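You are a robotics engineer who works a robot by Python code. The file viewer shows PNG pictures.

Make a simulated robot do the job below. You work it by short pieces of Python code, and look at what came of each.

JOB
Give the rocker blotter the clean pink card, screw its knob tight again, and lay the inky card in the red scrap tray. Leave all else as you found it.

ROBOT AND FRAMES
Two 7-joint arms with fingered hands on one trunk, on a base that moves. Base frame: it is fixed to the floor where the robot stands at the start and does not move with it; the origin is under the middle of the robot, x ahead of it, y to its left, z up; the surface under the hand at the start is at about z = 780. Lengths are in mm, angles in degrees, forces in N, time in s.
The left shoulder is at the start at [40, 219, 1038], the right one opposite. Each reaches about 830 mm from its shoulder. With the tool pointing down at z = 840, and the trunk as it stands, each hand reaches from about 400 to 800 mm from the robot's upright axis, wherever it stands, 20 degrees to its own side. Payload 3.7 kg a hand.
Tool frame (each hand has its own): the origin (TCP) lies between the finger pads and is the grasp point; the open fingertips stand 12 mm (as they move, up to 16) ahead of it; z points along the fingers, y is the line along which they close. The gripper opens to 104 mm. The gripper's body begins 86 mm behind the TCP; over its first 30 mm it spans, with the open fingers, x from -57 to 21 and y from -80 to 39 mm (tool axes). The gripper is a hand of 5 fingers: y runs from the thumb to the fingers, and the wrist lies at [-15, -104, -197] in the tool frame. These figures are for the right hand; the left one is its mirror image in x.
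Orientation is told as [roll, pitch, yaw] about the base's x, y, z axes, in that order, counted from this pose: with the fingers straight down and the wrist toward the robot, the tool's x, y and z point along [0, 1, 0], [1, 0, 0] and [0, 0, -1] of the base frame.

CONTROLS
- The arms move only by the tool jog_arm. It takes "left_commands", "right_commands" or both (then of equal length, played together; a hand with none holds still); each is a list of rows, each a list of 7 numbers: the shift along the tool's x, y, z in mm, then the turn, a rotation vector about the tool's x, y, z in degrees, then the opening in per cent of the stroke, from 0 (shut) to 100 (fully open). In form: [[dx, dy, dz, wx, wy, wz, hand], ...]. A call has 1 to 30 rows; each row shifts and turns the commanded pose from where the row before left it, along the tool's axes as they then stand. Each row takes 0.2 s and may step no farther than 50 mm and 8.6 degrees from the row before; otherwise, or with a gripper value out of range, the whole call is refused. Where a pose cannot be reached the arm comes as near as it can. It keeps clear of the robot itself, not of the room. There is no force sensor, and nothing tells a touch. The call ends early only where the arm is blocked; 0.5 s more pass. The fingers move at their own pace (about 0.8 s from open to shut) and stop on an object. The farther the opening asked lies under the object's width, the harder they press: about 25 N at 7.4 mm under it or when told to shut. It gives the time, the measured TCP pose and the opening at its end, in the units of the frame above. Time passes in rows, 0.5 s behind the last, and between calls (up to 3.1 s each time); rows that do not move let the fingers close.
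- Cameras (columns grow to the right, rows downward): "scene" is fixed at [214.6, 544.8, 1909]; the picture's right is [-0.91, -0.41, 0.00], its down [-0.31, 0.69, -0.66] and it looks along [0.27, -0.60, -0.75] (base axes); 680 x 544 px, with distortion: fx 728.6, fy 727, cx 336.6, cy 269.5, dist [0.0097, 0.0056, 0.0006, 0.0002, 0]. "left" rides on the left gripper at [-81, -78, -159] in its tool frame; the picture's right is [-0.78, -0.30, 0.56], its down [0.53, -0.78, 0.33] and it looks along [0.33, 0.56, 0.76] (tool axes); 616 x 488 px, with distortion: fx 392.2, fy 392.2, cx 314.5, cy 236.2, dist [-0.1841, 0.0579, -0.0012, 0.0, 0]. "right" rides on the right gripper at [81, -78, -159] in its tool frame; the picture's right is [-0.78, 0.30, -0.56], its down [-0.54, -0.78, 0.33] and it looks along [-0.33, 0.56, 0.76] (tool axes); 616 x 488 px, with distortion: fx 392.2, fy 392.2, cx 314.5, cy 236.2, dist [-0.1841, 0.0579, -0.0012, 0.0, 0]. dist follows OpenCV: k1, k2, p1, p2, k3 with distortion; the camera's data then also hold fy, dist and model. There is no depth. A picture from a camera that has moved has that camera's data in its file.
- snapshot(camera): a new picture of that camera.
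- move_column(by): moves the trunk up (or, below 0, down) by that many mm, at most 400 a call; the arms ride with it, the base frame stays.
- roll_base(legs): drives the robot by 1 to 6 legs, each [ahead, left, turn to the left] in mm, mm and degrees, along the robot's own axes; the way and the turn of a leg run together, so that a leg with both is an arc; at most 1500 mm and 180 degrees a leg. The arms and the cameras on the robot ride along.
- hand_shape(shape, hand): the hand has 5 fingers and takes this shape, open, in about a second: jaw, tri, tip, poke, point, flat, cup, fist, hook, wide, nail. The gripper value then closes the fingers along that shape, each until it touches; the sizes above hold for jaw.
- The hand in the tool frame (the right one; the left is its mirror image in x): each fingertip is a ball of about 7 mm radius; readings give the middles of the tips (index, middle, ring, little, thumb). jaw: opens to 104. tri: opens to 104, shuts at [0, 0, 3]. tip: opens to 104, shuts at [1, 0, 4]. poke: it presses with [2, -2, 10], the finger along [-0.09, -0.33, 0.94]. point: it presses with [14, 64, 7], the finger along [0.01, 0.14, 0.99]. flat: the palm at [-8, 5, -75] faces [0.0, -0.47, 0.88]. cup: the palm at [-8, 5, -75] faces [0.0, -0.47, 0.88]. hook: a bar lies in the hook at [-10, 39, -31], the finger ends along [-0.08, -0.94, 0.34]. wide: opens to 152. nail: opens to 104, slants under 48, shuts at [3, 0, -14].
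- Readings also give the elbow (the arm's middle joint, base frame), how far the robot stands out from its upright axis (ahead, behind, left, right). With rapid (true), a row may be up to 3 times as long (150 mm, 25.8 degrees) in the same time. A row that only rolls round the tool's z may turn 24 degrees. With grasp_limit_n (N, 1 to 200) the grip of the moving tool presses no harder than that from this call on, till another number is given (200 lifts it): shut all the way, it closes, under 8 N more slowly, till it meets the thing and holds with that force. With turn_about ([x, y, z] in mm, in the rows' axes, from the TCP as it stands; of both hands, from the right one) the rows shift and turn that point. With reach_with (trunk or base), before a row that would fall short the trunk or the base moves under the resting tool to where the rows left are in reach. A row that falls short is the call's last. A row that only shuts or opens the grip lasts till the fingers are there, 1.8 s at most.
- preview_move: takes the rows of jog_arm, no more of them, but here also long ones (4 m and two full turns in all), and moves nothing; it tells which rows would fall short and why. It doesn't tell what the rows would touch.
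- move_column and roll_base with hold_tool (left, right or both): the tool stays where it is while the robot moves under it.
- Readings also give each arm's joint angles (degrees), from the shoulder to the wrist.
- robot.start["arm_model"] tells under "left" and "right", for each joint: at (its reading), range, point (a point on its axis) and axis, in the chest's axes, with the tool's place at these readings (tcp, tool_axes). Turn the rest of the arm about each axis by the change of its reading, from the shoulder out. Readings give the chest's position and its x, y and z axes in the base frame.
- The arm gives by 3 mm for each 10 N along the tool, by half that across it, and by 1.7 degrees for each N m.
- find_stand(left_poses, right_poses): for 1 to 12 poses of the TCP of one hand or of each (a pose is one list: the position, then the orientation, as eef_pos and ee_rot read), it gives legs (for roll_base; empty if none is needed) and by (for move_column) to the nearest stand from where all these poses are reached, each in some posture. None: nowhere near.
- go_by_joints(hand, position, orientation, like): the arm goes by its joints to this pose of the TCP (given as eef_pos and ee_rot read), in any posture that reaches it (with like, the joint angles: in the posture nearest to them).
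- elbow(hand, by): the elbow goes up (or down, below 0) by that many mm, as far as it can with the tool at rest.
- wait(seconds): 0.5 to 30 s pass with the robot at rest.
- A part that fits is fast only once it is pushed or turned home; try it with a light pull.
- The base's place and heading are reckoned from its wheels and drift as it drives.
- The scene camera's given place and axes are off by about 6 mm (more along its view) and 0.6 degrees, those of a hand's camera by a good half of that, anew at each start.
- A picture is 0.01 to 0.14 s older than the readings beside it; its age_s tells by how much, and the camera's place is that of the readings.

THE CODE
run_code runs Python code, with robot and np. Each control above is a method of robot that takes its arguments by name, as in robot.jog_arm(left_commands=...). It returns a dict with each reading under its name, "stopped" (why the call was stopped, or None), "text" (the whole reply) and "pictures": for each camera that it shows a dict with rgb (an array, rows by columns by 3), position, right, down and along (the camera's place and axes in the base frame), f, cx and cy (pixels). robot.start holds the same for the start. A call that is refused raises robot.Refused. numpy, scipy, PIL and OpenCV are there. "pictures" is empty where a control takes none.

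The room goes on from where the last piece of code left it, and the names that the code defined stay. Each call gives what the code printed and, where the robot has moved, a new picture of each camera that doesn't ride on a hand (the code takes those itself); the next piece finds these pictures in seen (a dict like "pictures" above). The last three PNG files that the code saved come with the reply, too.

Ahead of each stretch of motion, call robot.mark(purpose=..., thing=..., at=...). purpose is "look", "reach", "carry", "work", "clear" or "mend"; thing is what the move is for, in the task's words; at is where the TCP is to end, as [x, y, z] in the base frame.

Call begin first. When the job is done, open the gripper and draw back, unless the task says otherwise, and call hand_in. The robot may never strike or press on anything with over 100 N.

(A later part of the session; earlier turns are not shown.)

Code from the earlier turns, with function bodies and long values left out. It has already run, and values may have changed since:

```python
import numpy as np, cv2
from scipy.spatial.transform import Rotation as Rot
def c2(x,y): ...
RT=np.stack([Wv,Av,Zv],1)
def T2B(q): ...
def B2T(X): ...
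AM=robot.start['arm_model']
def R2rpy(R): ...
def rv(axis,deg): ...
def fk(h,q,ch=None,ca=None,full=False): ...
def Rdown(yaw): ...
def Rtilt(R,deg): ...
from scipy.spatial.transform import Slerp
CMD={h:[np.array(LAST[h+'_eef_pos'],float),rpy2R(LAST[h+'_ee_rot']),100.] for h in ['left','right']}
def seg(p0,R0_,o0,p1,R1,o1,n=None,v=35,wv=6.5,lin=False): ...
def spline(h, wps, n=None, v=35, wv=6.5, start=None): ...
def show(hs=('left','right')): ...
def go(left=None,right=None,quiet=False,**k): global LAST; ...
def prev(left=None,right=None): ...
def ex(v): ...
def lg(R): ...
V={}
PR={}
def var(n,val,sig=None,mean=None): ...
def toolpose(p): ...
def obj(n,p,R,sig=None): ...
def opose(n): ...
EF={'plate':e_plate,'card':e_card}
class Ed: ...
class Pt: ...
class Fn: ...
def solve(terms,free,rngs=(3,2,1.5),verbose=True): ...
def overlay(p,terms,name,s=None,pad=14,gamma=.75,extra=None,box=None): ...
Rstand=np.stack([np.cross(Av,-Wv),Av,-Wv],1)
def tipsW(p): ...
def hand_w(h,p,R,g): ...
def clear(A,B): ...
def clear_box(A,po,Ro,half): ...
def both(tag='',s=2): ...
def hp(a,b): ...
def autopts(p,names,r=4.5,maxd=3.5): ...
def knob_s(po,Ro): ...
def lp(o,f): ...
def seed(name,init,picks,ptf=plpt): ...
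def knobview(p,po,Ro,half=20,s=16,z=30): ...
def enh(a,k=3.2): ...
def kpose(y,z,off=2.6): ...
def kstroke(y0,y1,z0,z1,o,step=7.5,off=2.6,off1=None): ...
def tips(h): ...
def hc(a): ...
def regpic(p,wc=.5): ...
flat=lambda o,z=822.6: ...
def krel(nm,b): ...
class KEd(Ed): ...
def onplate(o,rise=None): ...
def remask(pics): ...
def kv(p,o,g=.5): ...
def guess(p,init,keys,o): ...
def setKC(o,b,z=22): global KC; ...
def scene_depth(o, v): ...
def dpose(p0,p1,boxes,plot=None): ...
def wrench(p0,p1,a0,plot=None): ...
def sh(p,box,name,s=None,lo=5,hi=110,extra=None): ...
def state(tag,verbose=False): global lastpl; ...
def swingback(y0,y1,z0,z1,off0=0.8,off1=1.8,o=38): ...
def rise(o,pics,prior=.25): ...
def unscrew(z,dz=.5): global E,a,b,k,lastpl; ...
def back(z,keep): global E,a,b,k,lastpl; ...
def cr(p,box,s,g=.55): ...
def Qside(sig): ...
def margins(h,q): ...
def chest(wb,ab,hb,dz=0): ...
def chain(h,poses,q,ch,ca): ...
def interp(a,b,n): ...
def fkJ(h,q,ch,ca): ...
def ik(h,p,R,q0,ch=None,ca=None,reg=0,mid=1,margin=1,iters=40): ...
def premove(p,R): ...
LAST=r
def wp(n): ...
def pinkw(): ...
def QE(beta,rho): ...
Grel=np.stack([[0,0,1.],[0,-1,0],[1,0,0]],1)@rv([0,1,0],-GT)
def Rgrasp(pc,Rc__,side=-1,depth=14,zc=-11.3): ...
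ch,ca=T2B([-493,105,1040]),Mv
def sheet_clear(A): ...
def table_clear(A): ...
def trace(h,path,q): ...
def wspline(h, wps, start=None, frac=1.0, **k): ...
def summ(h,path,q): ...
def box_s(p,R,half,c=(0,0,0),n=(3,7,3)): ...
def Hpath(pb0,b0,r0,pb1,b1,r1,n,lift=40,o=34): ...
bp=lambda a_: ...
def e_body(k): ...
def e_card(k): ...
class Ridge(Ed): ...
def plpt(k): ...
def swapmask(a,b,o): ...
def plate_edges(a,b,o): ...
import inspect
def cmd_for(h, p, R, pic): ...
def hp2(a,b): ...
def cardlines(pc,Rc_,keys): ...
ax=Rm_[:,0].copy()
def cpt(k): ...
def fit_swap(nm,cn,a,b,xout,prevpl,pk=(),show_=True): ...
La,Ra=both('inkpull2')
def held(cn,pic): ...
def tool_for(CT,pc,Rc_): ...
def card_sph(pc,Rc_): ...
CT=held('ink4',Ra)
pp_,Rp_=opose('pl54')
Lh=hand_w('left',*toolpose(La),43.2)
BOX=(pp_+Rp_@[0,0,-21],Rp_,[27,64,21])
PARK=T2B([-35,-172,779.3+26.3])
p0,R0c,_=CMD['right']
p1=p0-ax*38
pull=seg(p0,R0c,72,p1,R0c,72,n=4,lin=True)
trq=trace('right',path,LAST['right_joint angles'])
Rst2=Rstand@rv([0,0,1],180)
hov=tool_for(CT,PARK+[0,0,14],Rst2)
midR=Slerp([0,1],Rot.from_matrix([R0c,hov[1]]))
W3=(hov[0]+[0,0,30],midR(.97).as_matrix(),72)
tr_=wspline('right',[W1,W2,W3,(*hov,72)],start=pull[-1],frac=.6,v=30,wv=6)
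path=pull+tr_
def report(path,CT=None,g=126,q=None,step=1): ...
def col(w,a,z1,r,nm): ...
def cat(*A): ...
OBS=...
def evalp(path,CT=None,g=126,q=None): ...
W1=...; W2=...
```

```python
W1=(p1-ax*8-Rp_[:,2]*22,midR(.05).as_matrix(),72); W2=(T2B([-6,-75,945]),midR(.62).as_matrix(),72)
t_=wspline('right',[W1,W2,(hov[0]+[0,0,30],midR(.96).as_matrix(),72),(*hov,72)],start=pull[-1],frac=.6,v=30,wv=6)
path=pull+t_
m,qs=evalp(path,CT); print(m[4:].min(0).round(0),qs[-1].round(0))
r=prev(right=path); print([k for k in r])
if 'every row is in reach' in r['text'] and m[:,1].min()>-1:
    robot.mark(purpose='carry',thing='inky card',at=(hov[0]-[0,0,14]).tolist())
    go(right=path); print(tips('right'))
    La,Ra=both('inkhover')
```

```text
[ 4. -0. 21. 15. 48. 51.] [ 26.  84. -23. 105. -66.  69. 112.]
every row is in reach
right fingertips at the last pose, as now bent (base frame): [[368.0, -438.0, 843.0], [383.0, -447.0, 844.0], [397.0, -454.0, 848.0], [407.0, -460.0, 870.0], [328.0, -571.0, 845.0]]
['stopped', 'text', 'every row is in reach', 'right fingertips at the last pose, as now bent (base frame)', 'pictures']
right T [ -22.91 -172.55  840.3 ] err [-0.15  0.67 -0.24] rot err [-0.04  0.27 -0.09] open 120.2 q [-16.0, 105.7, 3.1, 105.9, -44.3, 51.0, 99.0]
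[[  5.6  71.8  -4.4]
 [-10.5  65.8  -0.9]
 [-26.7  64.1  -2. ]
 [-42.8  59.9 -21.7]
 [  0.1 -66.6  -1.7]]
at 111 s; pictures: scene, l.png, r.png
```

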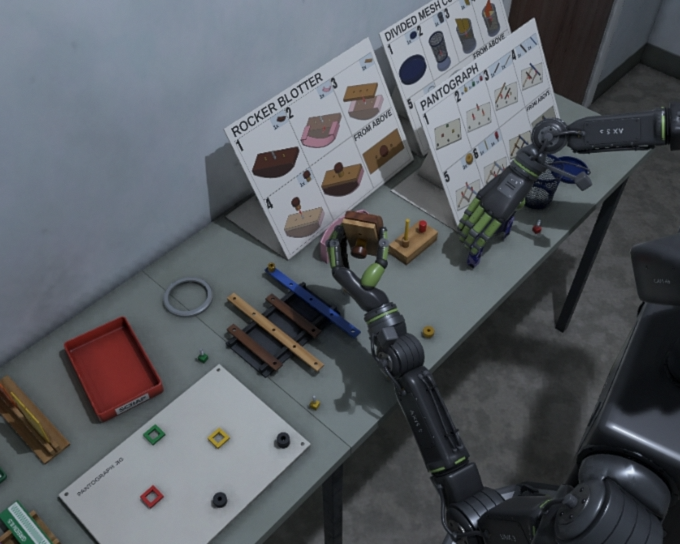

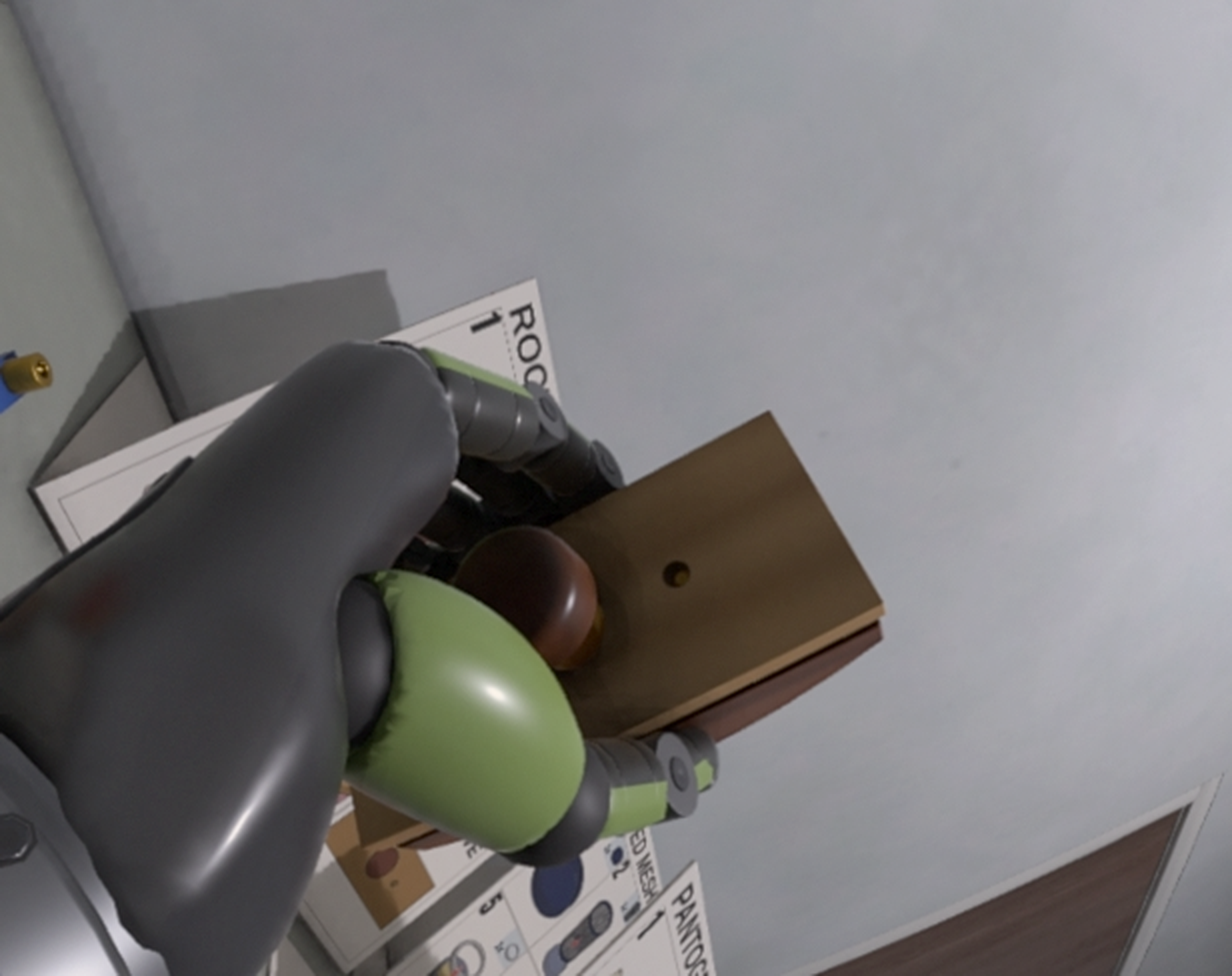

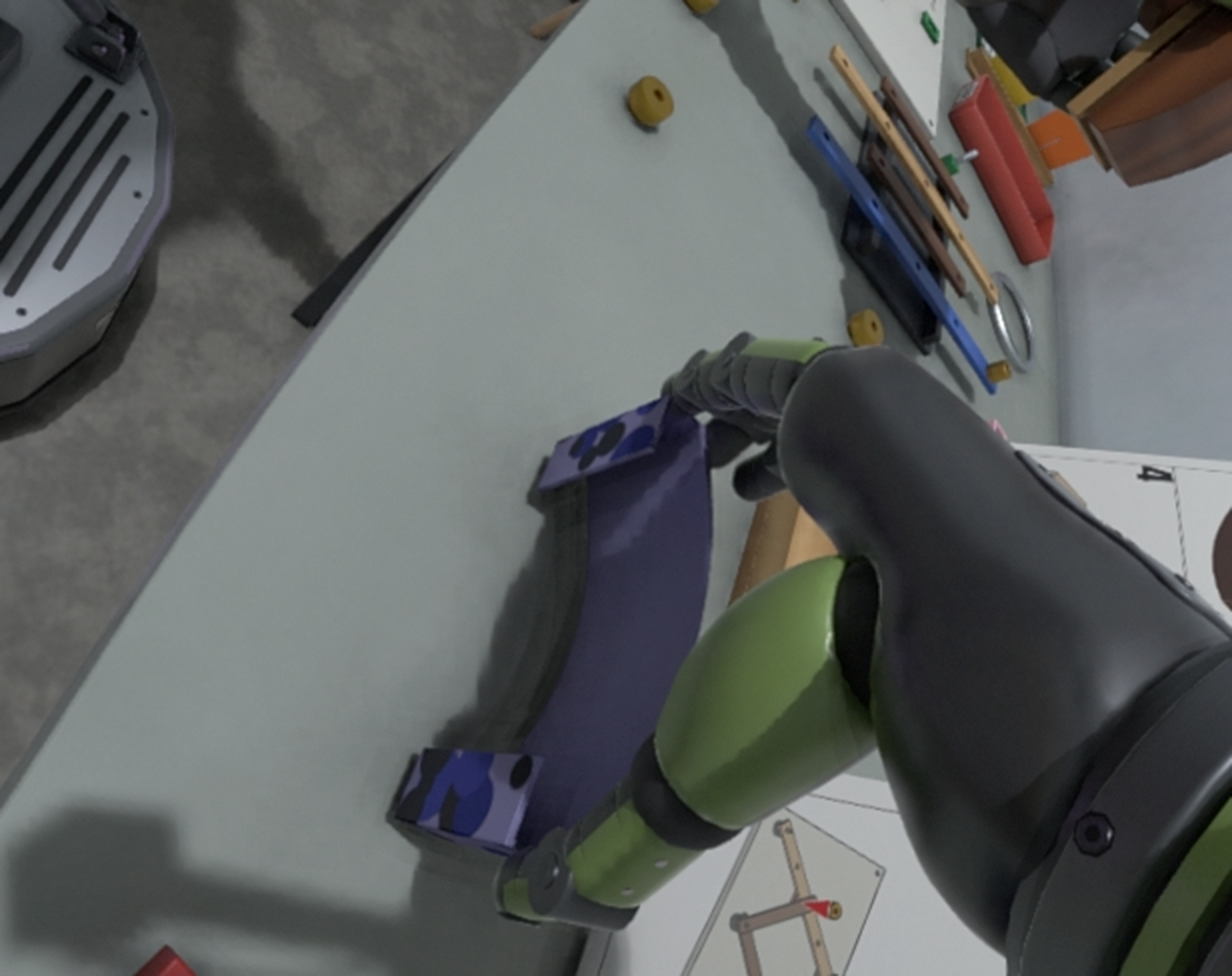

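```python
def fit_held(cn,b,CT0,more=(),show_=True,rngs=(5,3,2,1.2)):
    tp,tR=toolpose(b); obj(cn,tp+tR@CT0[0],tR@CT0[1],[5]*3+[5]*3); b.pop('mask',None)
    Ec=[Ed(b,cn,'card','arc:-',.08,.5),Ed(b,cn,'card','arci:+',.25,.78),Ed(b,cn,'card','tip:+',.08,.92),Ed(b,cn,'card','tipi:-',.08,.92),Ed(b,cn,'card','cor:-',.15,.95),Ed(b,cn,'card','cor:+',.05,.95),Ed(b,cn,'card','tab:++'),Ed(b,cn,'card','tab:+-'),Ed(b,cn,'card','tabi:-+'),Ed(b,cn,'card','tabi:--')]
    sd=solve(Ec+list(more),['o_'+cn],rngs)
    pc,Rc_=opose(cn); print('tips in card',(tipsW(b)-pc)@Rc_)
    print('card in tool',tR.T@(pc-tp),lg(Grel@tR.T@Rc_),'sd',sd['o_'+cn])
    if show_: overlay(b,Ec,'a.png',gamma=.6)
    return Ec
Ec=fit_held('ink5',Ra,CT)
pc,Rc_=opose('ink5'); print(B2T(pc),lg(Rst2.T@Rc_),card_sph(pc,Rc_)[0][:,2].min())
```

```text
n 111 median px 0.204 rms 0.347
tips in card [[-24.34 -69.52  -7.12]
 [-23.54 -63.38 -23.53]
 [-27.23 -61.6  -39.33]
 [-49.3  -57.62 -52.05]
 [-24.59  68.93 -11.85]]
card in tool [16.11  2.59 19.59] [-0.47  0.83 -0.84] sd [0.16 0.06 0.12 0.08 0.07 0.13]
[ -35.37 -170.58  818.16] [ 0.1   1.48 -0.01] 791.8334600344851
at 111 s; pictures: a.png
```

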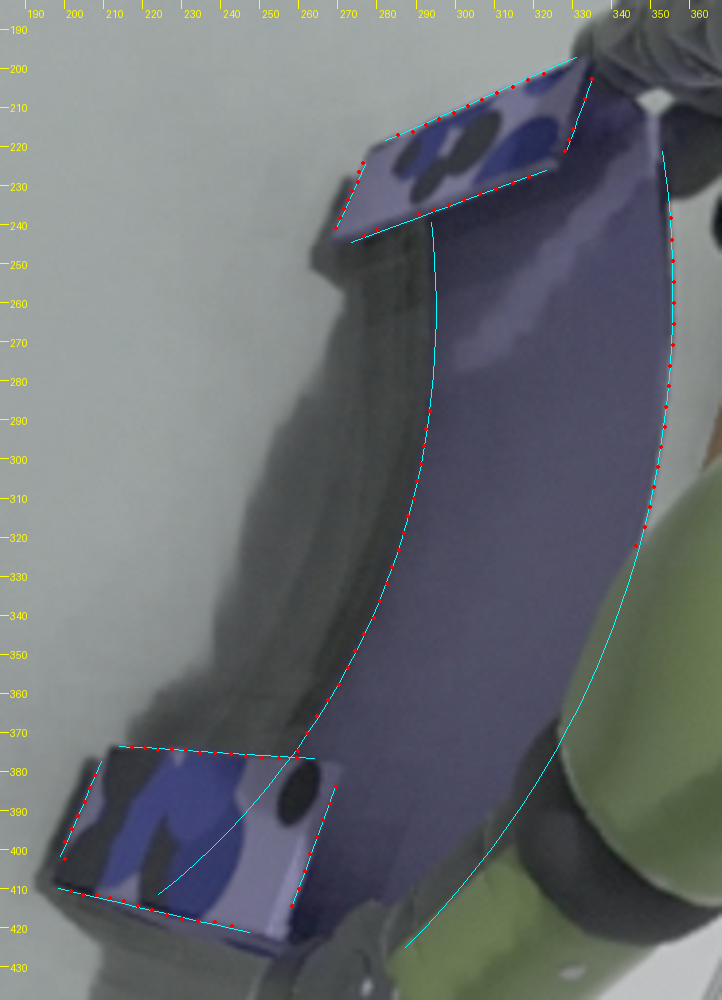

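```python
CT=held('ink5',Ra)
dn=cmd_for('right',*tool_for(CT,pc*[1,1,0]+[0,0,779.0+26.3],Rst2),Ra)
print(B2T(dn[0]),lg(CMD['right'][1].T@dn[1]))
go(right=seg(*CMD['right'],dn[0],dn[1],72,n=3)+[(dn[0],dn[1],72),(dn[0],dn[1],96)])
print(tips('right'))
La,Ra=both('inkdown')
Ec=fit_held('ink6',Ra,CT)
pc,Rc_=opose('ink6'); print(B2T(pc),lg(Rst2.T@Rc_))
pk_,Rk_=opose('pink1'); print(B2T(pk_),lg(Rstand.T@Rk_)); print(LAST['right_elbow'] if 'right_elbow' in LAST else [k for k in LAST])
```

```text
[ -22.18 -173.2   827.36] [ 0.01  1.48 -0.13]
right T [ -22.08 -172.49  826.6 ] err [ 0.1   0.71 -0.76] rot err [0.09 0.09 0.18] open 145.7 q [-22.0, 106.3, 6.3, 104.3, -42.6, 50.3, 96.8]
[[  5.5  79.4 -12.1]
 [-11.2  80.1 -10.1]
 [-27.1  81.2 -14. ]
 [-44.5  75.2 -34.6]
 [ -0.2 -81.2 -12.3]]
n 108 median px 0.22 rms 0.39
tips in card [[-29.12 -77.23  -6.67]
 [-29.81 -77.72 -23.48]
 [-36.18 -78.69 -38.56]
 [-59.36 -72.75 -52.38]
 [-31.88  83.41 -10.21]]
card in tool [15.89  2.4  16.52] [-0.73  0.81 -0.58] sd [0.16 0.07 0.11 0.08 0.07 0.13]
[ -34.97 -170.84  808.1 ] [-0.54  0.19  0.16]
[199.45  15.88 804.48] [-1.13 -0.52  0.19]
[23.8, -623.7, 1122.9]
at 113 s; pictures: scene, l.png, r.png, a.png
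```

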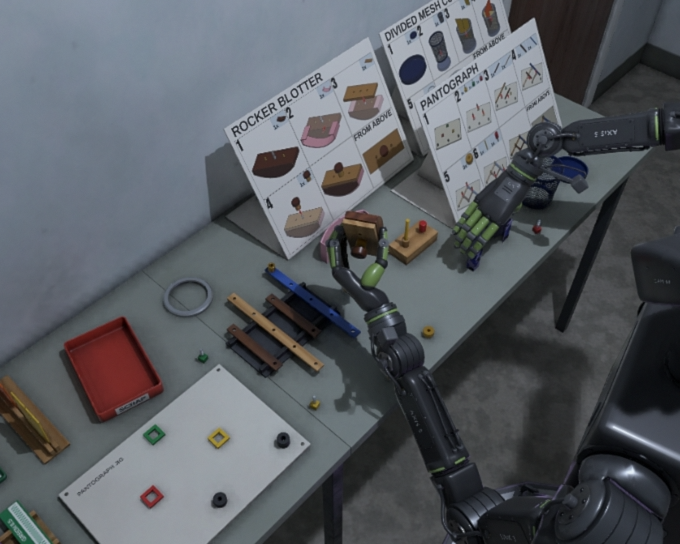

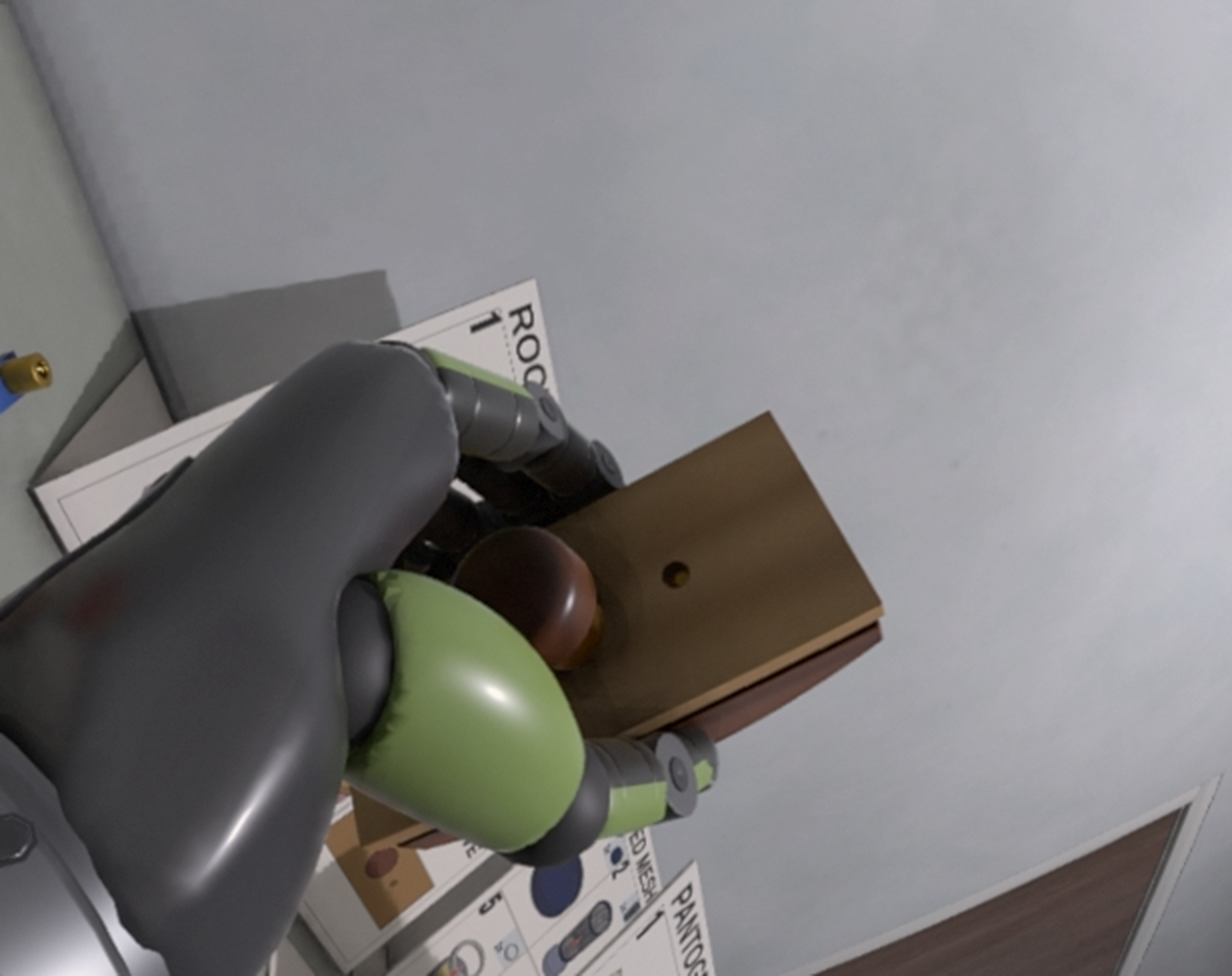

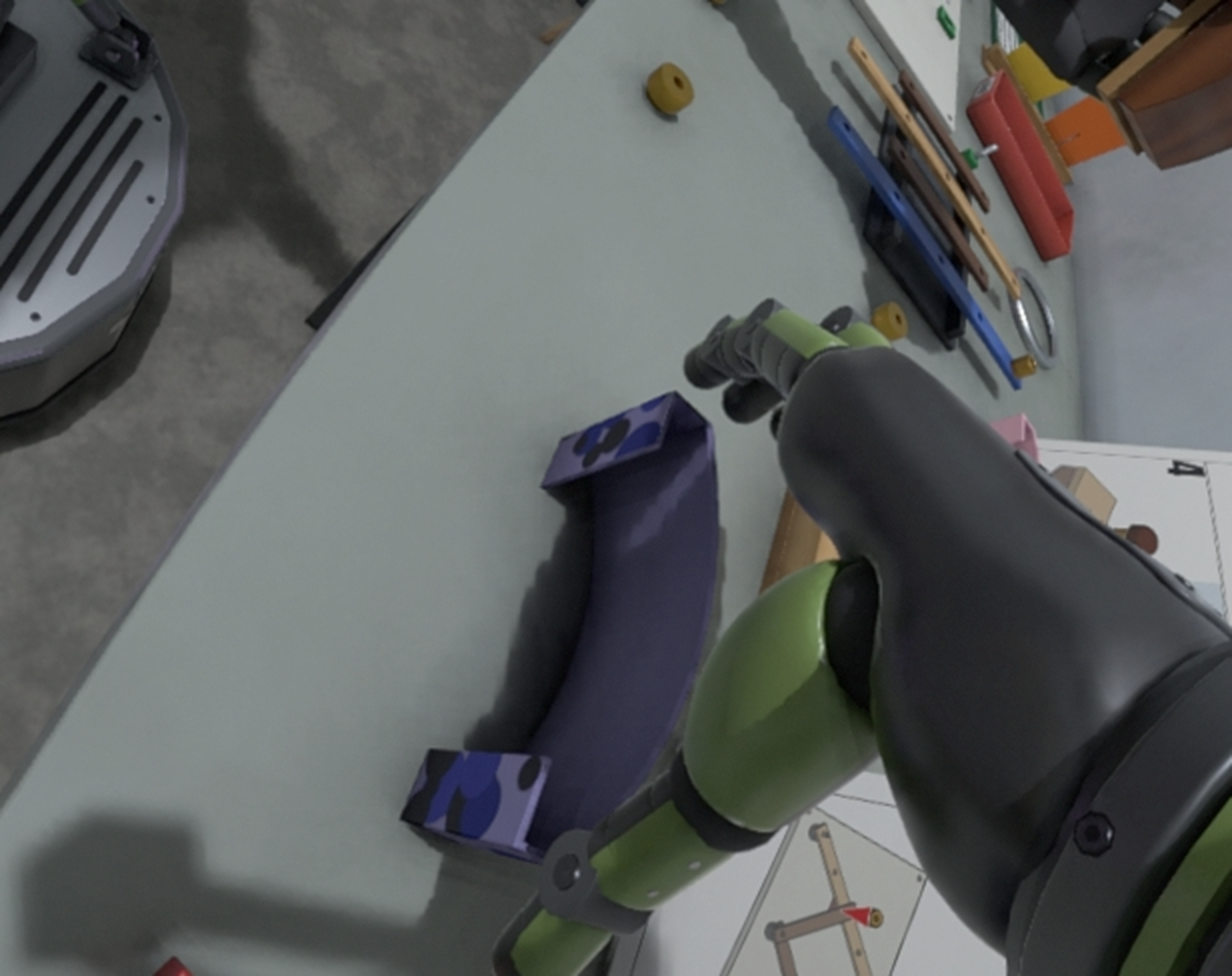

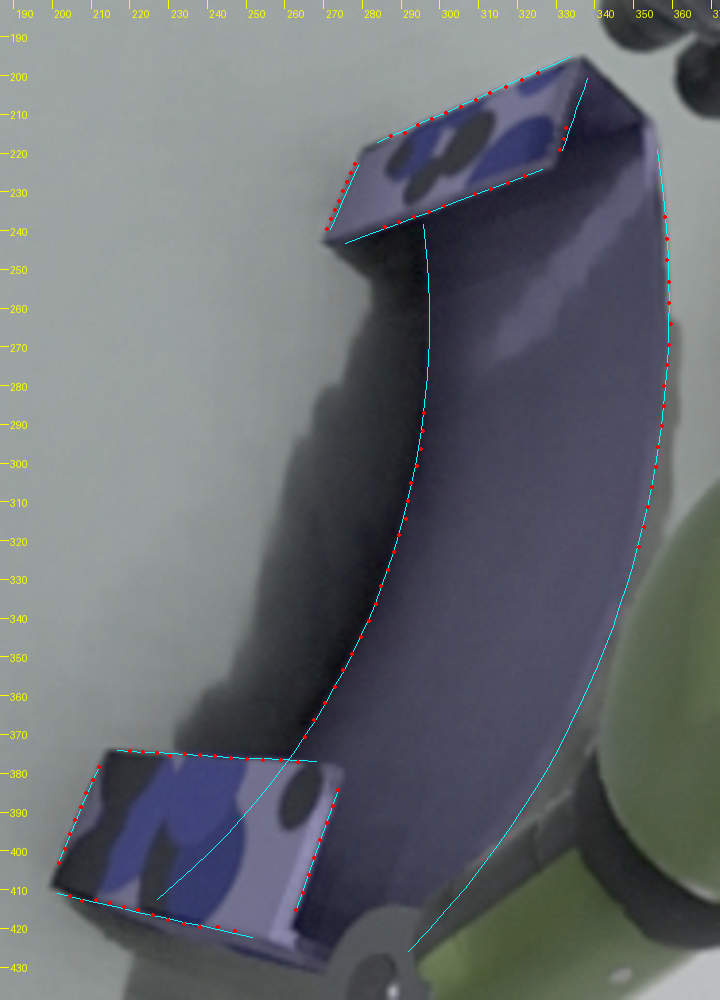

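```python
print(B2T(np.array(LAST['right_elbow'])))
```

```text
[-296.48 -387.07 1122.9 ]
at 113 s; pictures: none, as the robot has not moved
```

```python
def arm_sph(h,q):
    _,_,P_,_=fk(h,q,ch,ca,True); el,wr=P_[3],P_[5]
    ts=np.linspace(0,1,8); return np.array([el+(wr-el)*t for t in ts]),np.array([62-14*t for t in ts]),['fore']*8
print(B2T(fk('right',LAST['right_joint angles'],ch,ca,True)[2][3]), B2T(fk('right',LAST['right_joint angles'],ch,ca,True)[2][5]))
def rock_clear(A):
    s=np.arctan2(411-260,1047-780); n=RT@np.array([-np.cos(s),0,np.sin(s)]); return round(float(((A[0]-T2B([260,0,780]))@n-A[1]).min()),0)
pk_,Rk_=opose('pink1'); Rk2=Rst2@ex(lg(Rstand.T@Rk_)*[-1,0,0])
pk_=pk_*[1,1,0]+[0,0,806]
GP=Rgrasp(pk_,Rk2,depth=8,zc=-11.6)
hovP=(GP[0]+[0,0,32],GP[1])
p0,R0c,_=CMD['right']
wp=[(p0+[0,0,30]+RT@[2,6,0],R0c,96),(T2B([30,-85,900]),R0c,96),(T2B([125,-5,903]),hovP[1],96),(T2B([198,16,880]),hovP[1],96),(*hovP,96)]
path=spline('right',wp,v=36)
m,qs=evalp(path,None,146); print(len(path))
INK=card_sph(*opose('ink6'))
for (p,R,o),mm,q in zip(path,m,qs):
    hs=hand_w('right',p,R,146); A=arm_sph('right',q)
    print(B2T(p).round(0),mm.round(0),'ink',clear(hs,INK)[0],'rock',rock_clear(hs),'arm-sheet',sheet_clear(A),q.round(0))
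hs=hand_w('right',*GP,146); print('at grasp',rock_clear(hs),clear(hs,OBS),clear_box(hs,*BOX),sheet_clear(hs))
r=prev(right=path+seg(*hovP,96,*GP,96,n=2))
```

```text
[-294.41 -385.38 1118.65] [ -40.84 -270.59 1025.63]
11
[ -21. -169.  851.] [ 39.  -0. 228. 174.  59.  91.] ink 12.2 rock 246.0 arm-sheet 163.0 [-18. 108.   5. 104. -40.  53.  98.]
[ -16. -158.  870.] [ 35.  -0. 209. 154.  65.  95.] ink 25.0 rock 251.0 arm-sheet 168.0 [-19. 112.   7. 104. -37.  52.  98.]
[  -1. -130.  887.] [ 30.  -0. 175. 120.  52.  90.] ink 42.5 rock 246.0 arm-sheet 163.0 [-25. 117.  13. 102. -33.  50. 100.]
[ 22. -95. 899.] [ 23.  -0. 140.  81.  53.  76.] ink 57.4 rock 232.0 arm-sheet 999 [-33. 124.  21.  99. -28.  48. 100.]
[ 47. -65. 901.] [ 18.  -0. 108.  58.  62. 999.] ink 72.6 rock 211.0 arm-sheet 999 [-40. 129.  27.  94. -25.  47. 101.]
[ 77. -35. 902.] [ 13.  -0.  81.  35.  53. 999.] ink 98.5 rock 186.0 arm-sheet 999 [-47. 134.  33.  87. -24.  48. 102.]
[110. -11. 903.] [  8.  -0.  67.  25.  33. 999.] ink 131.2 rock 157.0 arm-sheet 999 [-54. 139.  39.  77. -22.  50. 102.]
[146.   2. 901.] [  3.  -0.  63.  30.  42. 999.] ink 164.3 rock 126.0 arm-sheet 999 [-61. 144.  43.  65. -21.  54. 100.]
[180.  12. 891.] [  1. -45.  80.  53.  66. 999.] ink 194.1 rock 91.0 arm-sheet 999 [-65. 146.  46.  51. -18.  59.  96.]
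[201.  16. 877.] [  1. -96.  96.  71.  81. 999.] ink 200.7 rock 66.0 arm-sheet 999 [-65. 146.  43.  44. -13.  61.  92.]
[211.  16. 856.] [   1. -124.  110.   82.   82.  999.] ink 187.9 rock 47.0 arm-sheet 999 [-65. 146.  40.  41.  -8.  60.  89.]
at grasp 31.0 (np.float64(70.2), 'index', 'washer') (np.float64(93.2), 'palm') 999
right hand would fall short: row 9, 10, 11, 13 (row 9: joint 1, 2 at its end (1 is at the shoulder); short by 14.0 mm and 0.0 degrees; another posture of the arm reaches the last pose; with reach_with the robot looks for a place from which the rows are in reach)
right fingertips at the last pose, as now bent (base frame): [[652.0, -324.0, 835.0], [668.0, -329.0, 836.0], [683.0, -334.0, 843.0], [694.0, -343.0, 867.0], [603.0, -477.0, 837.0]]
at 113 s; pictures: scene
```

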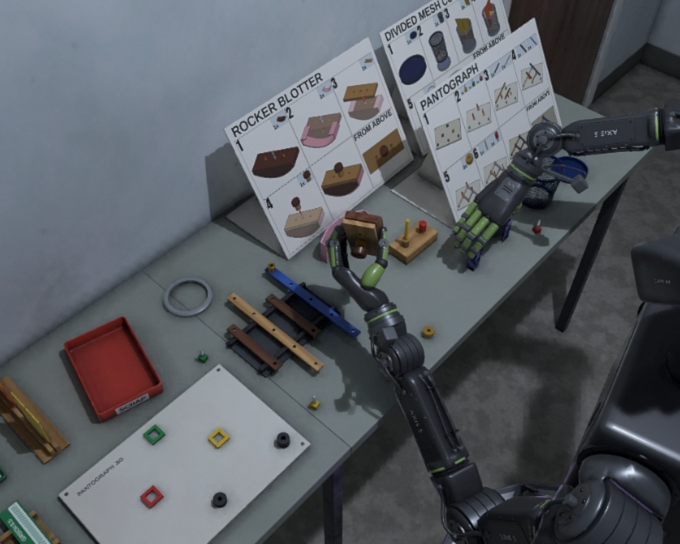

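```python
print(np.array(AM['right']['range']).T)
def lower_elbow(h,q,dz,step=2):
    q=np.array(q,float); p,R=fk(h,q,ch,ca); z0=fk(h,q,ch,ca,True)[2][3][2]; out=[]; last=None
    for i in range(200):
        J=fkJ(h,q,ch,ca)[2]; n=np.linalg.svd(J)[2][-1]
        if last is None:
            if (fk(h,q+n,ch,ca,True)[2][3][2]-z0)*dz<0: n=-n
        elif n@last<0: n=-n
        last=n; q=q+n*step
        for _ in range(3):
            P_,R_,J=fkJ(h,q,ch,ca); q=q+np.linalg.pinv(J)@np.r_[p-P_,Rot.from_matrix(R@R_.T).as_rotvec()*200]
        z=fk(h,q,ch,ca,True)[2][3][2]; out.append((z-z0,q.copy()))
        if abs(z-z0)>abs(dz) or margins(h,q)<0: break
    return out
o_=lower_elbow('right',LAST['right_joint angles'],-220)
for d,q in o_[::5]: print(round(d),q.round(0),B2T(fk('right',q,ch,ca,True)[2][3]).round(0))
```

```text
[[ -66.  -23. -147.    2. -164. -115. -172.]
 [ 170.  147.  147.  144.  164.  115.  172.]]
-4 [-22. 106.   7. 104. -44.  51.  98.] [-295. -387. 1115.]
-22 [-25. 102.  13. 104. -49.  54. 101.] [-298. -392. 1097.]
-37 [-30.  99.  20. 104. -52.  56. 103.] [-300. -395. 1082.]
-47 [-35.  97.  27. 104. -55.  58. 105.] [-302. -397. 1072.]
-54 [-41.  96.  35. 104. -56.  59. 106.] [-302. -398. 1064.]
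-60 [-48.  95.  42. 104. -57.  60. 107.] [-303. -398. 1059.]
-64 [-55.  95.  49. 104. -58.  61. 107.] [-303. -399. 1055.]
-67 [-61.  94.  57. 104. -59.  61. 108.] [-304. -399. 1051.]
at 113 s; pictures: none, as the robot has not moved
```

```python
A_=(p0+[0,0,55]+RT@[3,10,0],R0c)
qA=trace('right',seg(p0,R0c,96,*A_,96,n=3),LAST['right_joint angles'])[-1][0]; print(qA.round(0))
def fam(h,p,R,q0):
    q,e=ik(h,p,R,q0,ch,ca); out=[q]
    if e>1: return []
    for dz in(300,-300): out+=[qq for d,qq in lower_elbow(h,q,dz,4)[:40:3] if margins(h,qq)>6]
    return out
def jeval(qa,qb,n=14,g=146):
    m=[]
    for t in np.linspace(0,1,n):
        q=qa+(qb-qa)*t; p,R=fk('right',q,ch,ca); hs=hand_w('right',p,R,g); A=arm_sph('right',q)
        m.append([clear(hs,Lh)[0],clear_box(hs,*BOX)[0],clear(hs,OBS)[0],sheet_clear(cat(hs,A)),clear(hs,INK)[0],rock_clear(hs),table_clear(hs)]+list(B2T(p)))
    return np.array(m)
for tgt in [(20,-95,905),(60,-70,915),(130,-20,915),(205,10,890)]:
    res=[]
    for q in fam('right',T2B(tgt),hovP[1],[80,60,-75,90,-60,60,110]):
        m=jeval(qA,q); res.append((m[1:,:7].min(),q.round(0),m[1:,:7].min(0).round(0),m[7,7:].round(0),round(margins('right',q))))
    res.sort(key=lambda x:-x[0]); print(tgt)
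    for x in res[:3]: print('   ',x[1],x[2],x[3],x[4])
```

```text
[-15. 112.   5. 104. -37.  54.  99.]
(20, -95, 905)
    [ 51.  59. -23. 100. -83.  91. 131.] [137.  79.  41.  81.  26. 237.  79.] [ -21. -180.  876.] 24
    [ 47.  54. -16. 100. -88.  97. 132.] [137.  79.  42.  81.  26. 237.  79.] [ -22. -180.  876.] 18
    [ 45.  48.  -9. 100. -92. 103. 132.] [137.  79.  42.  81.  26. 237.  79.] [ -22. -180.  875.] 12
(60, -70, 915)
    [ 67.  57. -43.  90. -80.  86. 129.] [107.  62.  21.  51.  24. 206.  68.] [   3. -186.  869.] 29
    [ 63.  54. -35.  90. -85.  90. 130.] [107.  62.  21.  51.  26. 206.  70.] [   3. -187.  870.] 25
    [ 73.  60. -52.  90. -76.  82. 128.] [107.  62.  21.  51.  22. 207.  66.] [   3. -185.  868.] 33
(130, -20, 915)
    [ 79.  44. -54.  70. -83.  84. 124.] [ 73.  37.  -4.  -6.  38. 142.  35.] [  47. -192.  844.] 31
    [ 83.  46. -63.  70. -77.  80. 123.] [ 73.  37.  -6.  -5.  38. 143.  31.] [  47. -187.  841.] 35
    [ 75.  41. -46.  70. -88.  88. 124.] [ 73.  37.  -7.  -6.  39. 141.  38.] [  48. -197.  846.] 27
(205, 10, 890)
    [ 100.   27. -109.   35.  -39.   70.   99.] [100.  76. -59. -65.  20.  62. -13.] [  72. -154.  750.] 33
    [ 102.   26. -117.   35.  -31.   69.   97.] [100.  76. -65. -61.  11.  62. -16.] [  65. -141.  742.] 30
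    [  98.   28. -101.   35.  -47.   72.  101.] [100.  76. -50. -68.  29.  60. -12.] [  79. -166.  758.] 33
at 113 s; pictures: none, as the robot has not moved
```

```python
tg=T2B([35,-85,910])
F=fam('right',tg,hovP[1],[80,60,-75,90,-60,60,110]); ql=min(F,key=lambda q:abs(q[1]-62)); print(ql.round(0),margins('right',ql))
m=jeval(qA,ql); print(m[1:,:7].min(0).round(0))
robot.mark(purpose='reach',thing='pink card',at=GP[0].tolist())
go(right=seg(p0,R0c,96,*A_,96,n=3))
m=jeval(np.array(LAST['right_joint angles']),ql); print(m[1:,:7].min(0).round(0),m[:,9].min())
if m[1:,:7].min()>15:
    r=robot.go_by_joints(hand='right',position=tg.tolist(),orientation=list(map(float,R2rpy(hovP[1]))),like=[float(x) for x in ql]); LAST=r
    CMD['right']=[tg.copy(),hovP[1].copy(),96]; print(r['stopped']); show()
    path=spline('right',[(T2B([125,-5,905]),hovP[1],96),(T2B([198,16,882]),hovP[1],96),(*hovP,96)],v=36)
    m,qs=evalp(path,None,146); print(m.min(0).round(0),qs[-1].round(0),[sheet_clear(arm_sph('right',q)) for q in qs])
    r=prev(right=path+seg(*hovP,96,*GP,96,n=2))
```

```text
[ 63.  63. -41.  96. -78.  84. 130.] 31.125480926002297
[125.  69.  34.  72.  24. 226.  75.]
right T [ -19.61 -163.45  881.7 ] err [-0.43 -0.25 -0.66] rot err [ 0.09 -0.01  0.18] open 145.7 q [-15.7, 110.1, 7.1, 104.3, -39.5, 55.0, 100.8]
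[125.  69.  36.  72.  24. 226.  76.] 874.3038248622354
None
left T [  67.08  123.38 1011.9 ] err [ 1.31 -1.96 -0.37] rot err [-0.    0.22 -0.4 ] open 43.1 q [24.3, -8.0, -29.2, 94.6, -15.1, -2.3, 133.5]
right T [ 35.9  -84.49 909.8 ] err [ 0.9   0.51 -0.2 ] rot err [0.21 0.3  0.03] open 145.7 q [64.0, 62.3, -41.5, 96.7, -77.7, 84.3, 130.8]
[ 29.  -0.  62.  24.  38. 999.] [ 87.  25. -74.  31. -70.  76. 102.] [150.0, 130.0, 106.0, 99.0, 68.0, 76.0, 94.0]
every row is in reach
right fingertips at the last pose, as now bent (base frame): [[652.0, -324.0, 835.0], [668.0, -329.0, 836.0], [683.0, -334.0, 843.0], [694.0, -343.0, 867.0], [603.0, -477.0, 837.0]]
at 118 s; pictures: scene
```

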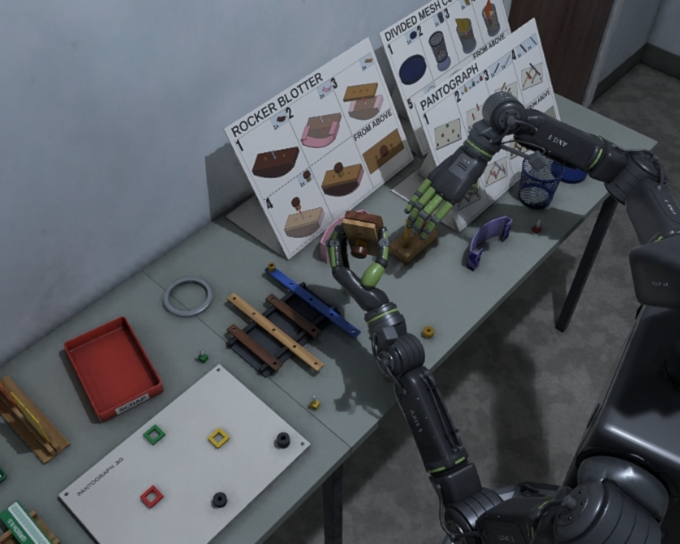

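```python
path=spline('right',[(T2B([125,-22,905]),hovP[1],96),(T2B([198,12,882]),hovP[1],96),(*hovP,96)],v=36)
m,qs=evalp(path,None,146); print(m.min(0).round(0))
go(right=path)
La,Rh=both('pinkhover')
```

```text
[ 29.  -0.  74.  40.  49. 117.]
right T [211.09  15.52 856.5 ] err [ 0.05 -0.12  0.  ] rot err [-0.1   0.1   0.13] open 145.7 q [81.9, 23.2, -51.7, 32.6, -91.3, 81.9, 103.8]
at 120 s; pictures: scene, l.png, r.png
```

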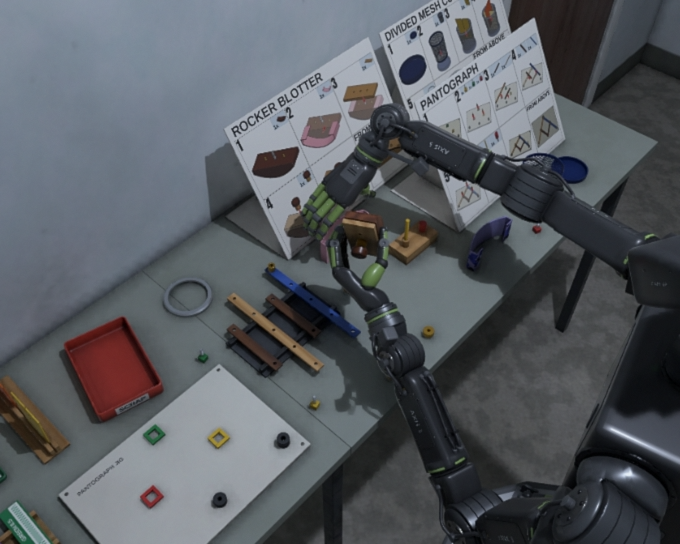

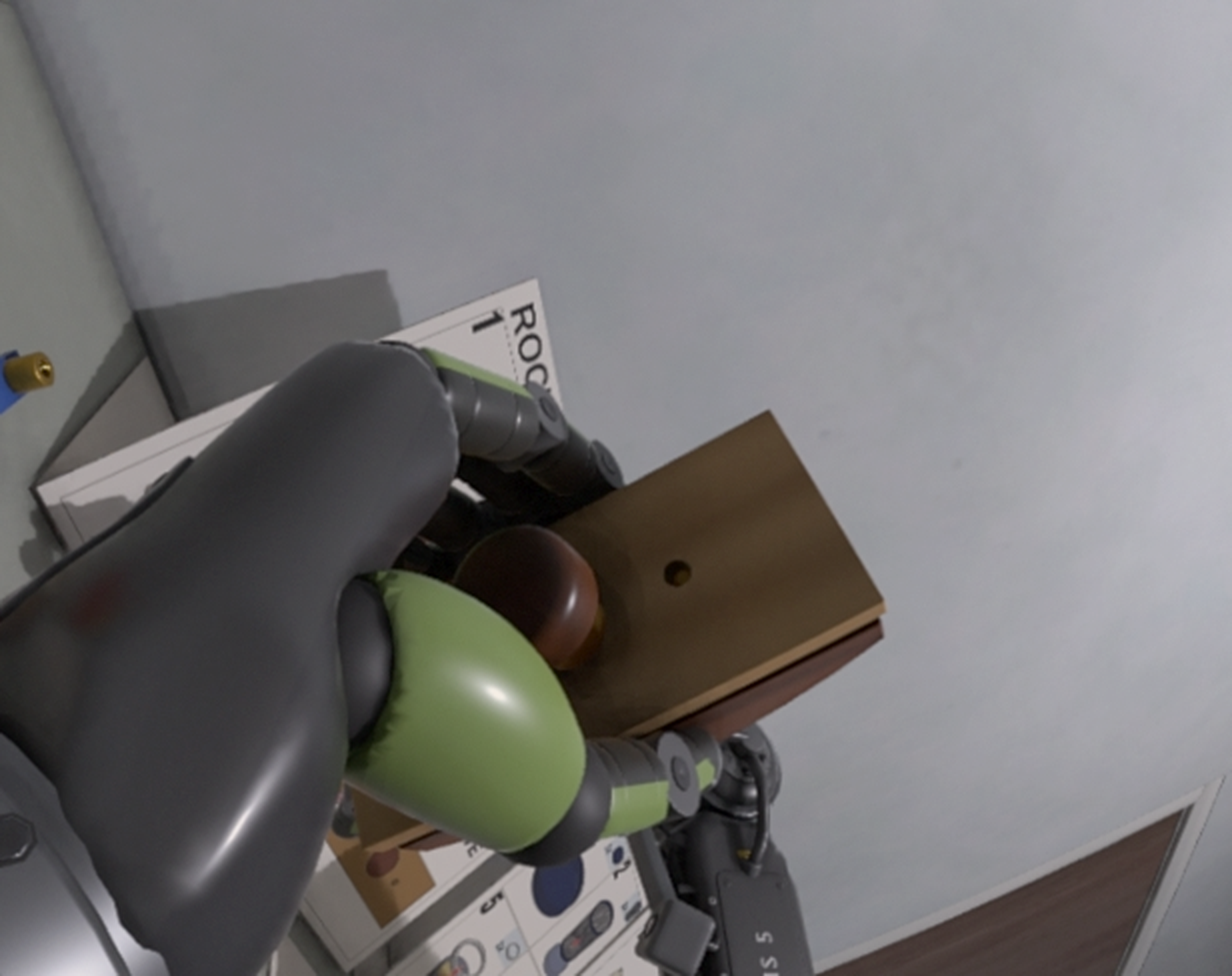

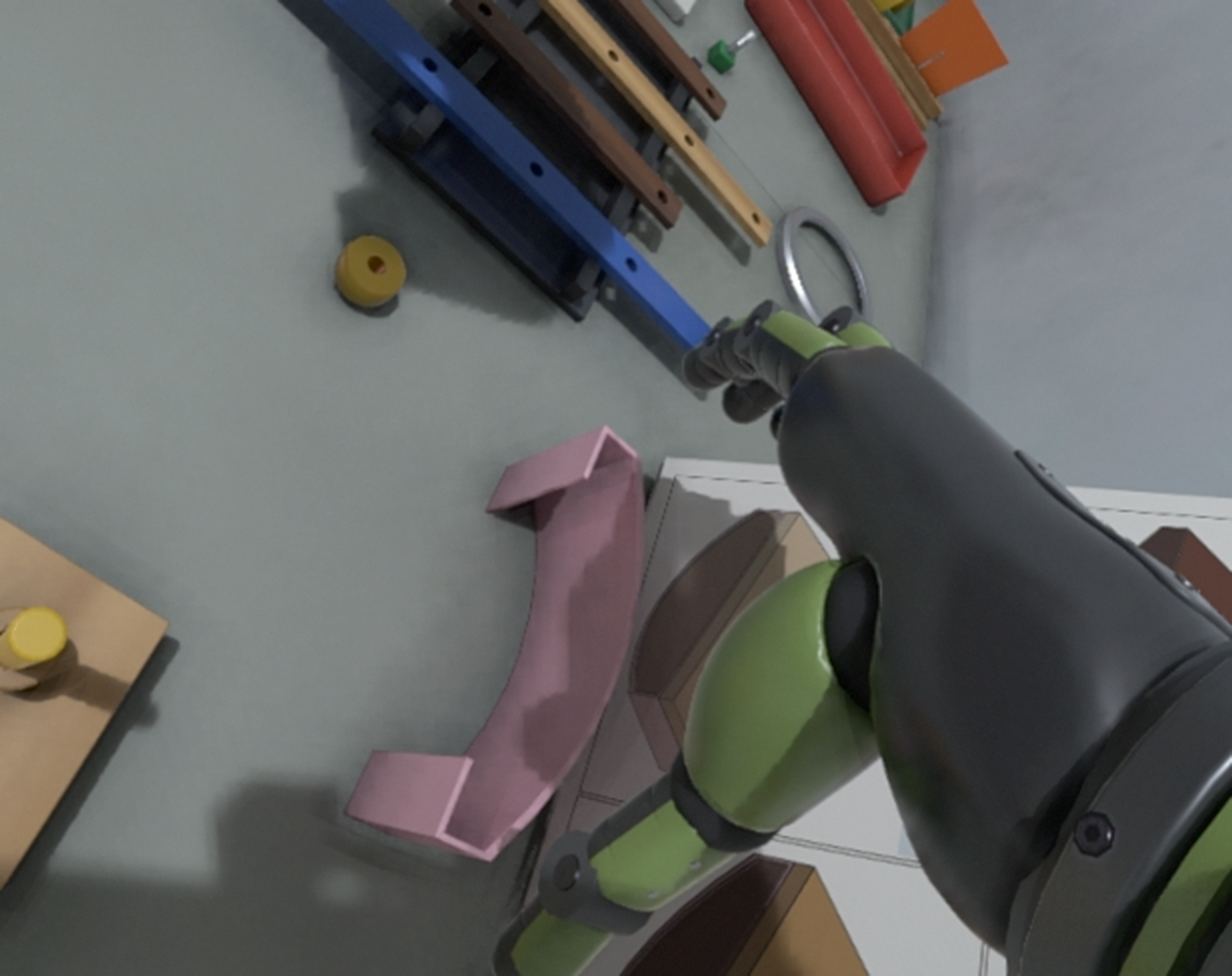

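```python
obj('pink2',pk_,Rk2,[10]*3+[5]*3)
solve([Pt(Rh,k,uv,1.0,lp('pink2',cpt(k))) for k,uv in [('c--',c2(606,427)),('t--',c2(585,478)),('t+-',c2(488,510)),('c+-',c2(505,469)),('t-+',c2(470,758)),('t++',c2(373,751)),('c++',c2(346,811)),('e-+',c2(491,861))]],['o_pink2'],(1,))
def pink_edges(b,cn,full=True):
    E=[Ed(b,cn,'card','arc:-',.03,.9 if full else .5),Ed(b,cn,'card','arci:+',.25,.75),Ed(b,cn,'card','tip:+',.08,.92),Ed(b,cn,'card','tipi:-',.08,.92),Ed(b,cn,'card','cor:-',.15,.95),Ed(b,cn,'card','tab:++'),Ed(b,cn,'card','tab:+-'),Ed(b,cn,'card','cor2:+',.05,.45),Ed(b,cn,'card','cor:+',.1,.7)]
    return E
Ep=pink_edges(Rh,'pink2')
sd=solve(Ep,['o_pink2'],(3,2,1.2))
pk2,Rk2f=opose('pink2'); print(B2T(pk2),lg(Rst2.T@Rk2f),sd)
allk=['arc:-','arci:-','tab:--','tabi:--','tab:-+','tabi:-+','end:--','endi:--','end:-+','endi:-+','cor2:+']
overlay(Rh,Ep,'a.png',gamma=1,box=(230,200,335,300),extra=cardlines(pk2,Rk2f,allk))
overlay(Rh,Ep,'b.png',gamma=1,box=(165,340,295,440),extra=cardlines(pk2,Rk2f,allk))
```

```text
n 16 median px 0.801 rms 0.915
n 116 median px 0.264 rms 0.391
[197.51  16.14 808.34] [ 1.27 -1.03  0.43] {'o_pink2': array([0.21, 0.08, 0.15, 0.09, 0.11, 0.17])}
at 120 s; pictures: a.png, b.png
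```

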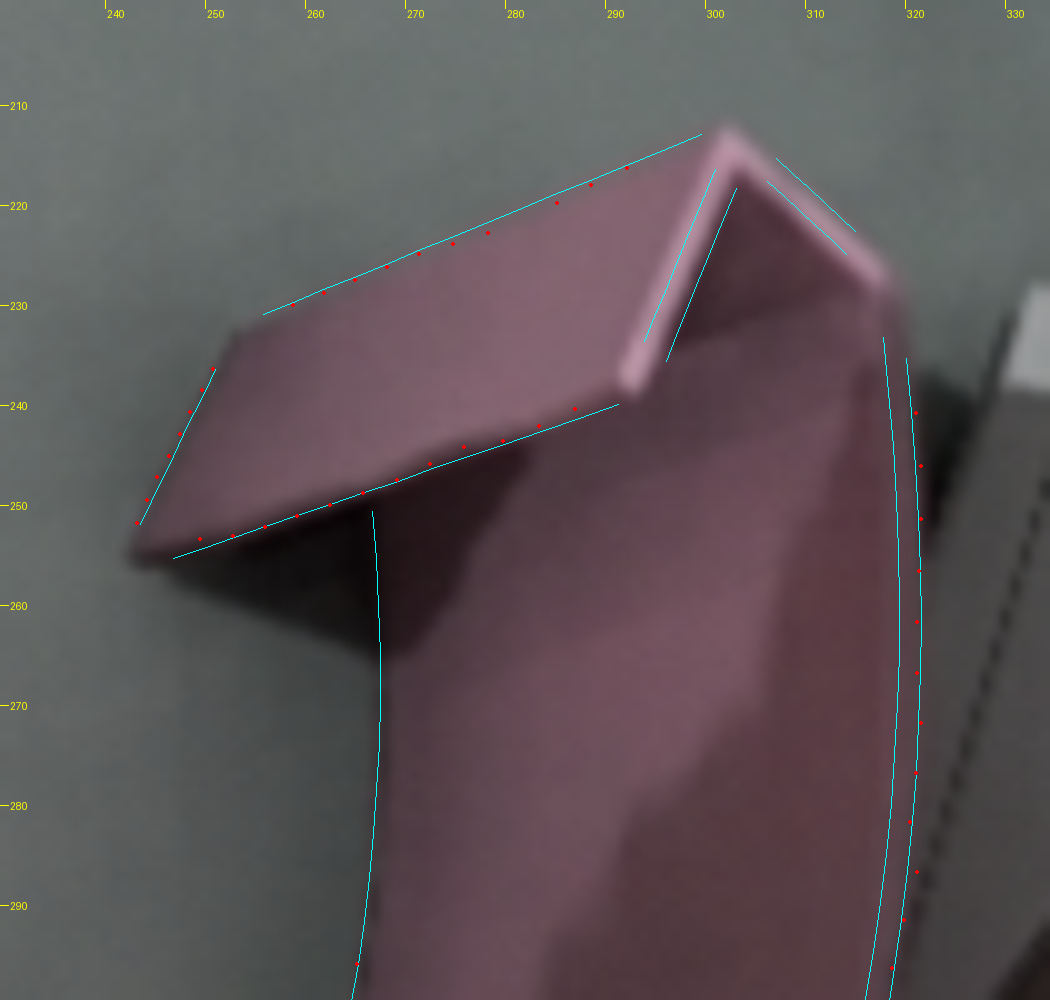

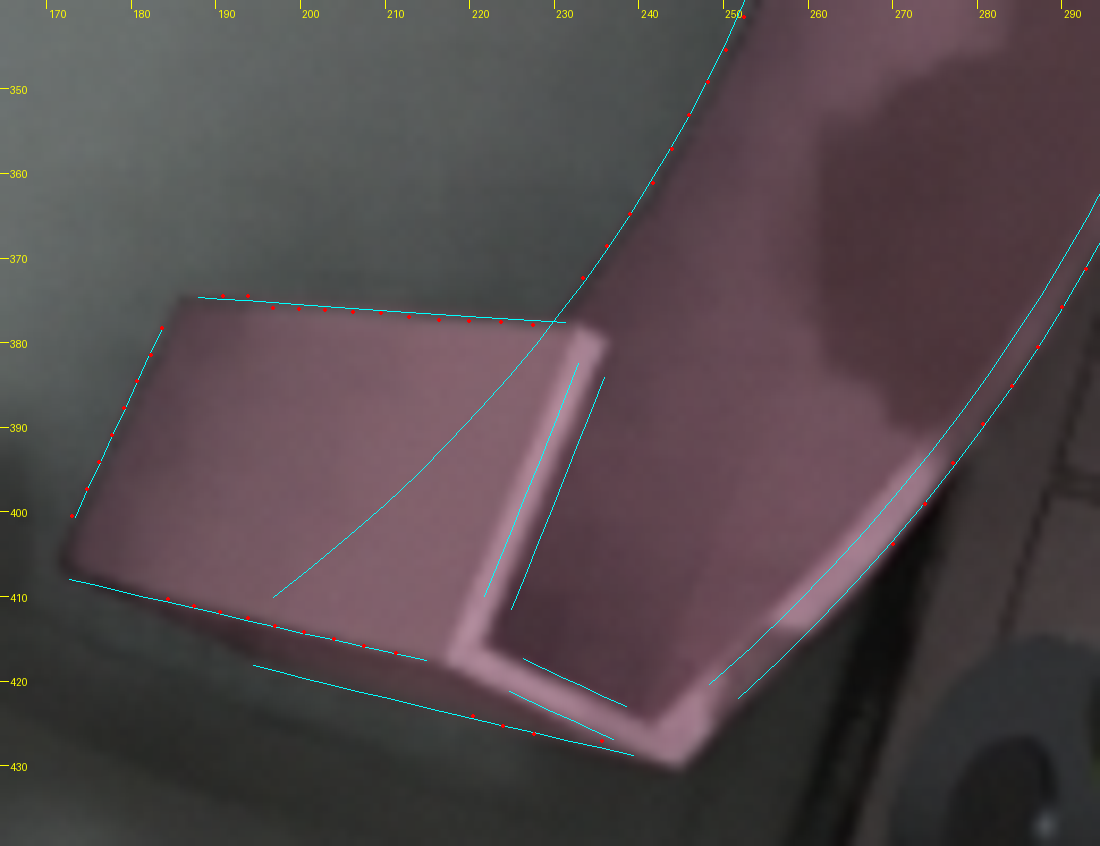

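```python
print(V['card'],PR.get('card'))
card_old=V['card'].copy()
def pink_all(b,cn):
    return pink_edges(b,cn)+[Ed(b,cn,'card',k,sig=.3) for k in ('tab:--','tabi:--','tab:-+','tabi:-+','end:-+','endi:-+','end:--','endi:--')]+[Ed(b,cn,'card','arci:-',.84,.97)]
var('card',card_old,[.01,1,1,1,1,.5])
V['card'][1]-=.4
Ep=pink_all(Rh,'pink2')
def upright(cn,sig=.25): return Fn(lambda c:(opose(cn)[1][:2,0])/np.radians(sig))
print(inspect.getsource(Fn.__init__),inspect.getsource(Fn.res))
```

```text
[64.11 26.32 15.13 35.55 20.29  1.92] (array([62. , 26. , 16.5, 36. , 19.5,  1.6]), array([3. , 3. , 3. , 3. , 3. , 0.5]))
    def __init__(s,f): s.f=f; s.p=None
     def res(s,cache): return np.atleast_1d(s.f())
at 120 s; pictures: none, as the robot has not moved
```

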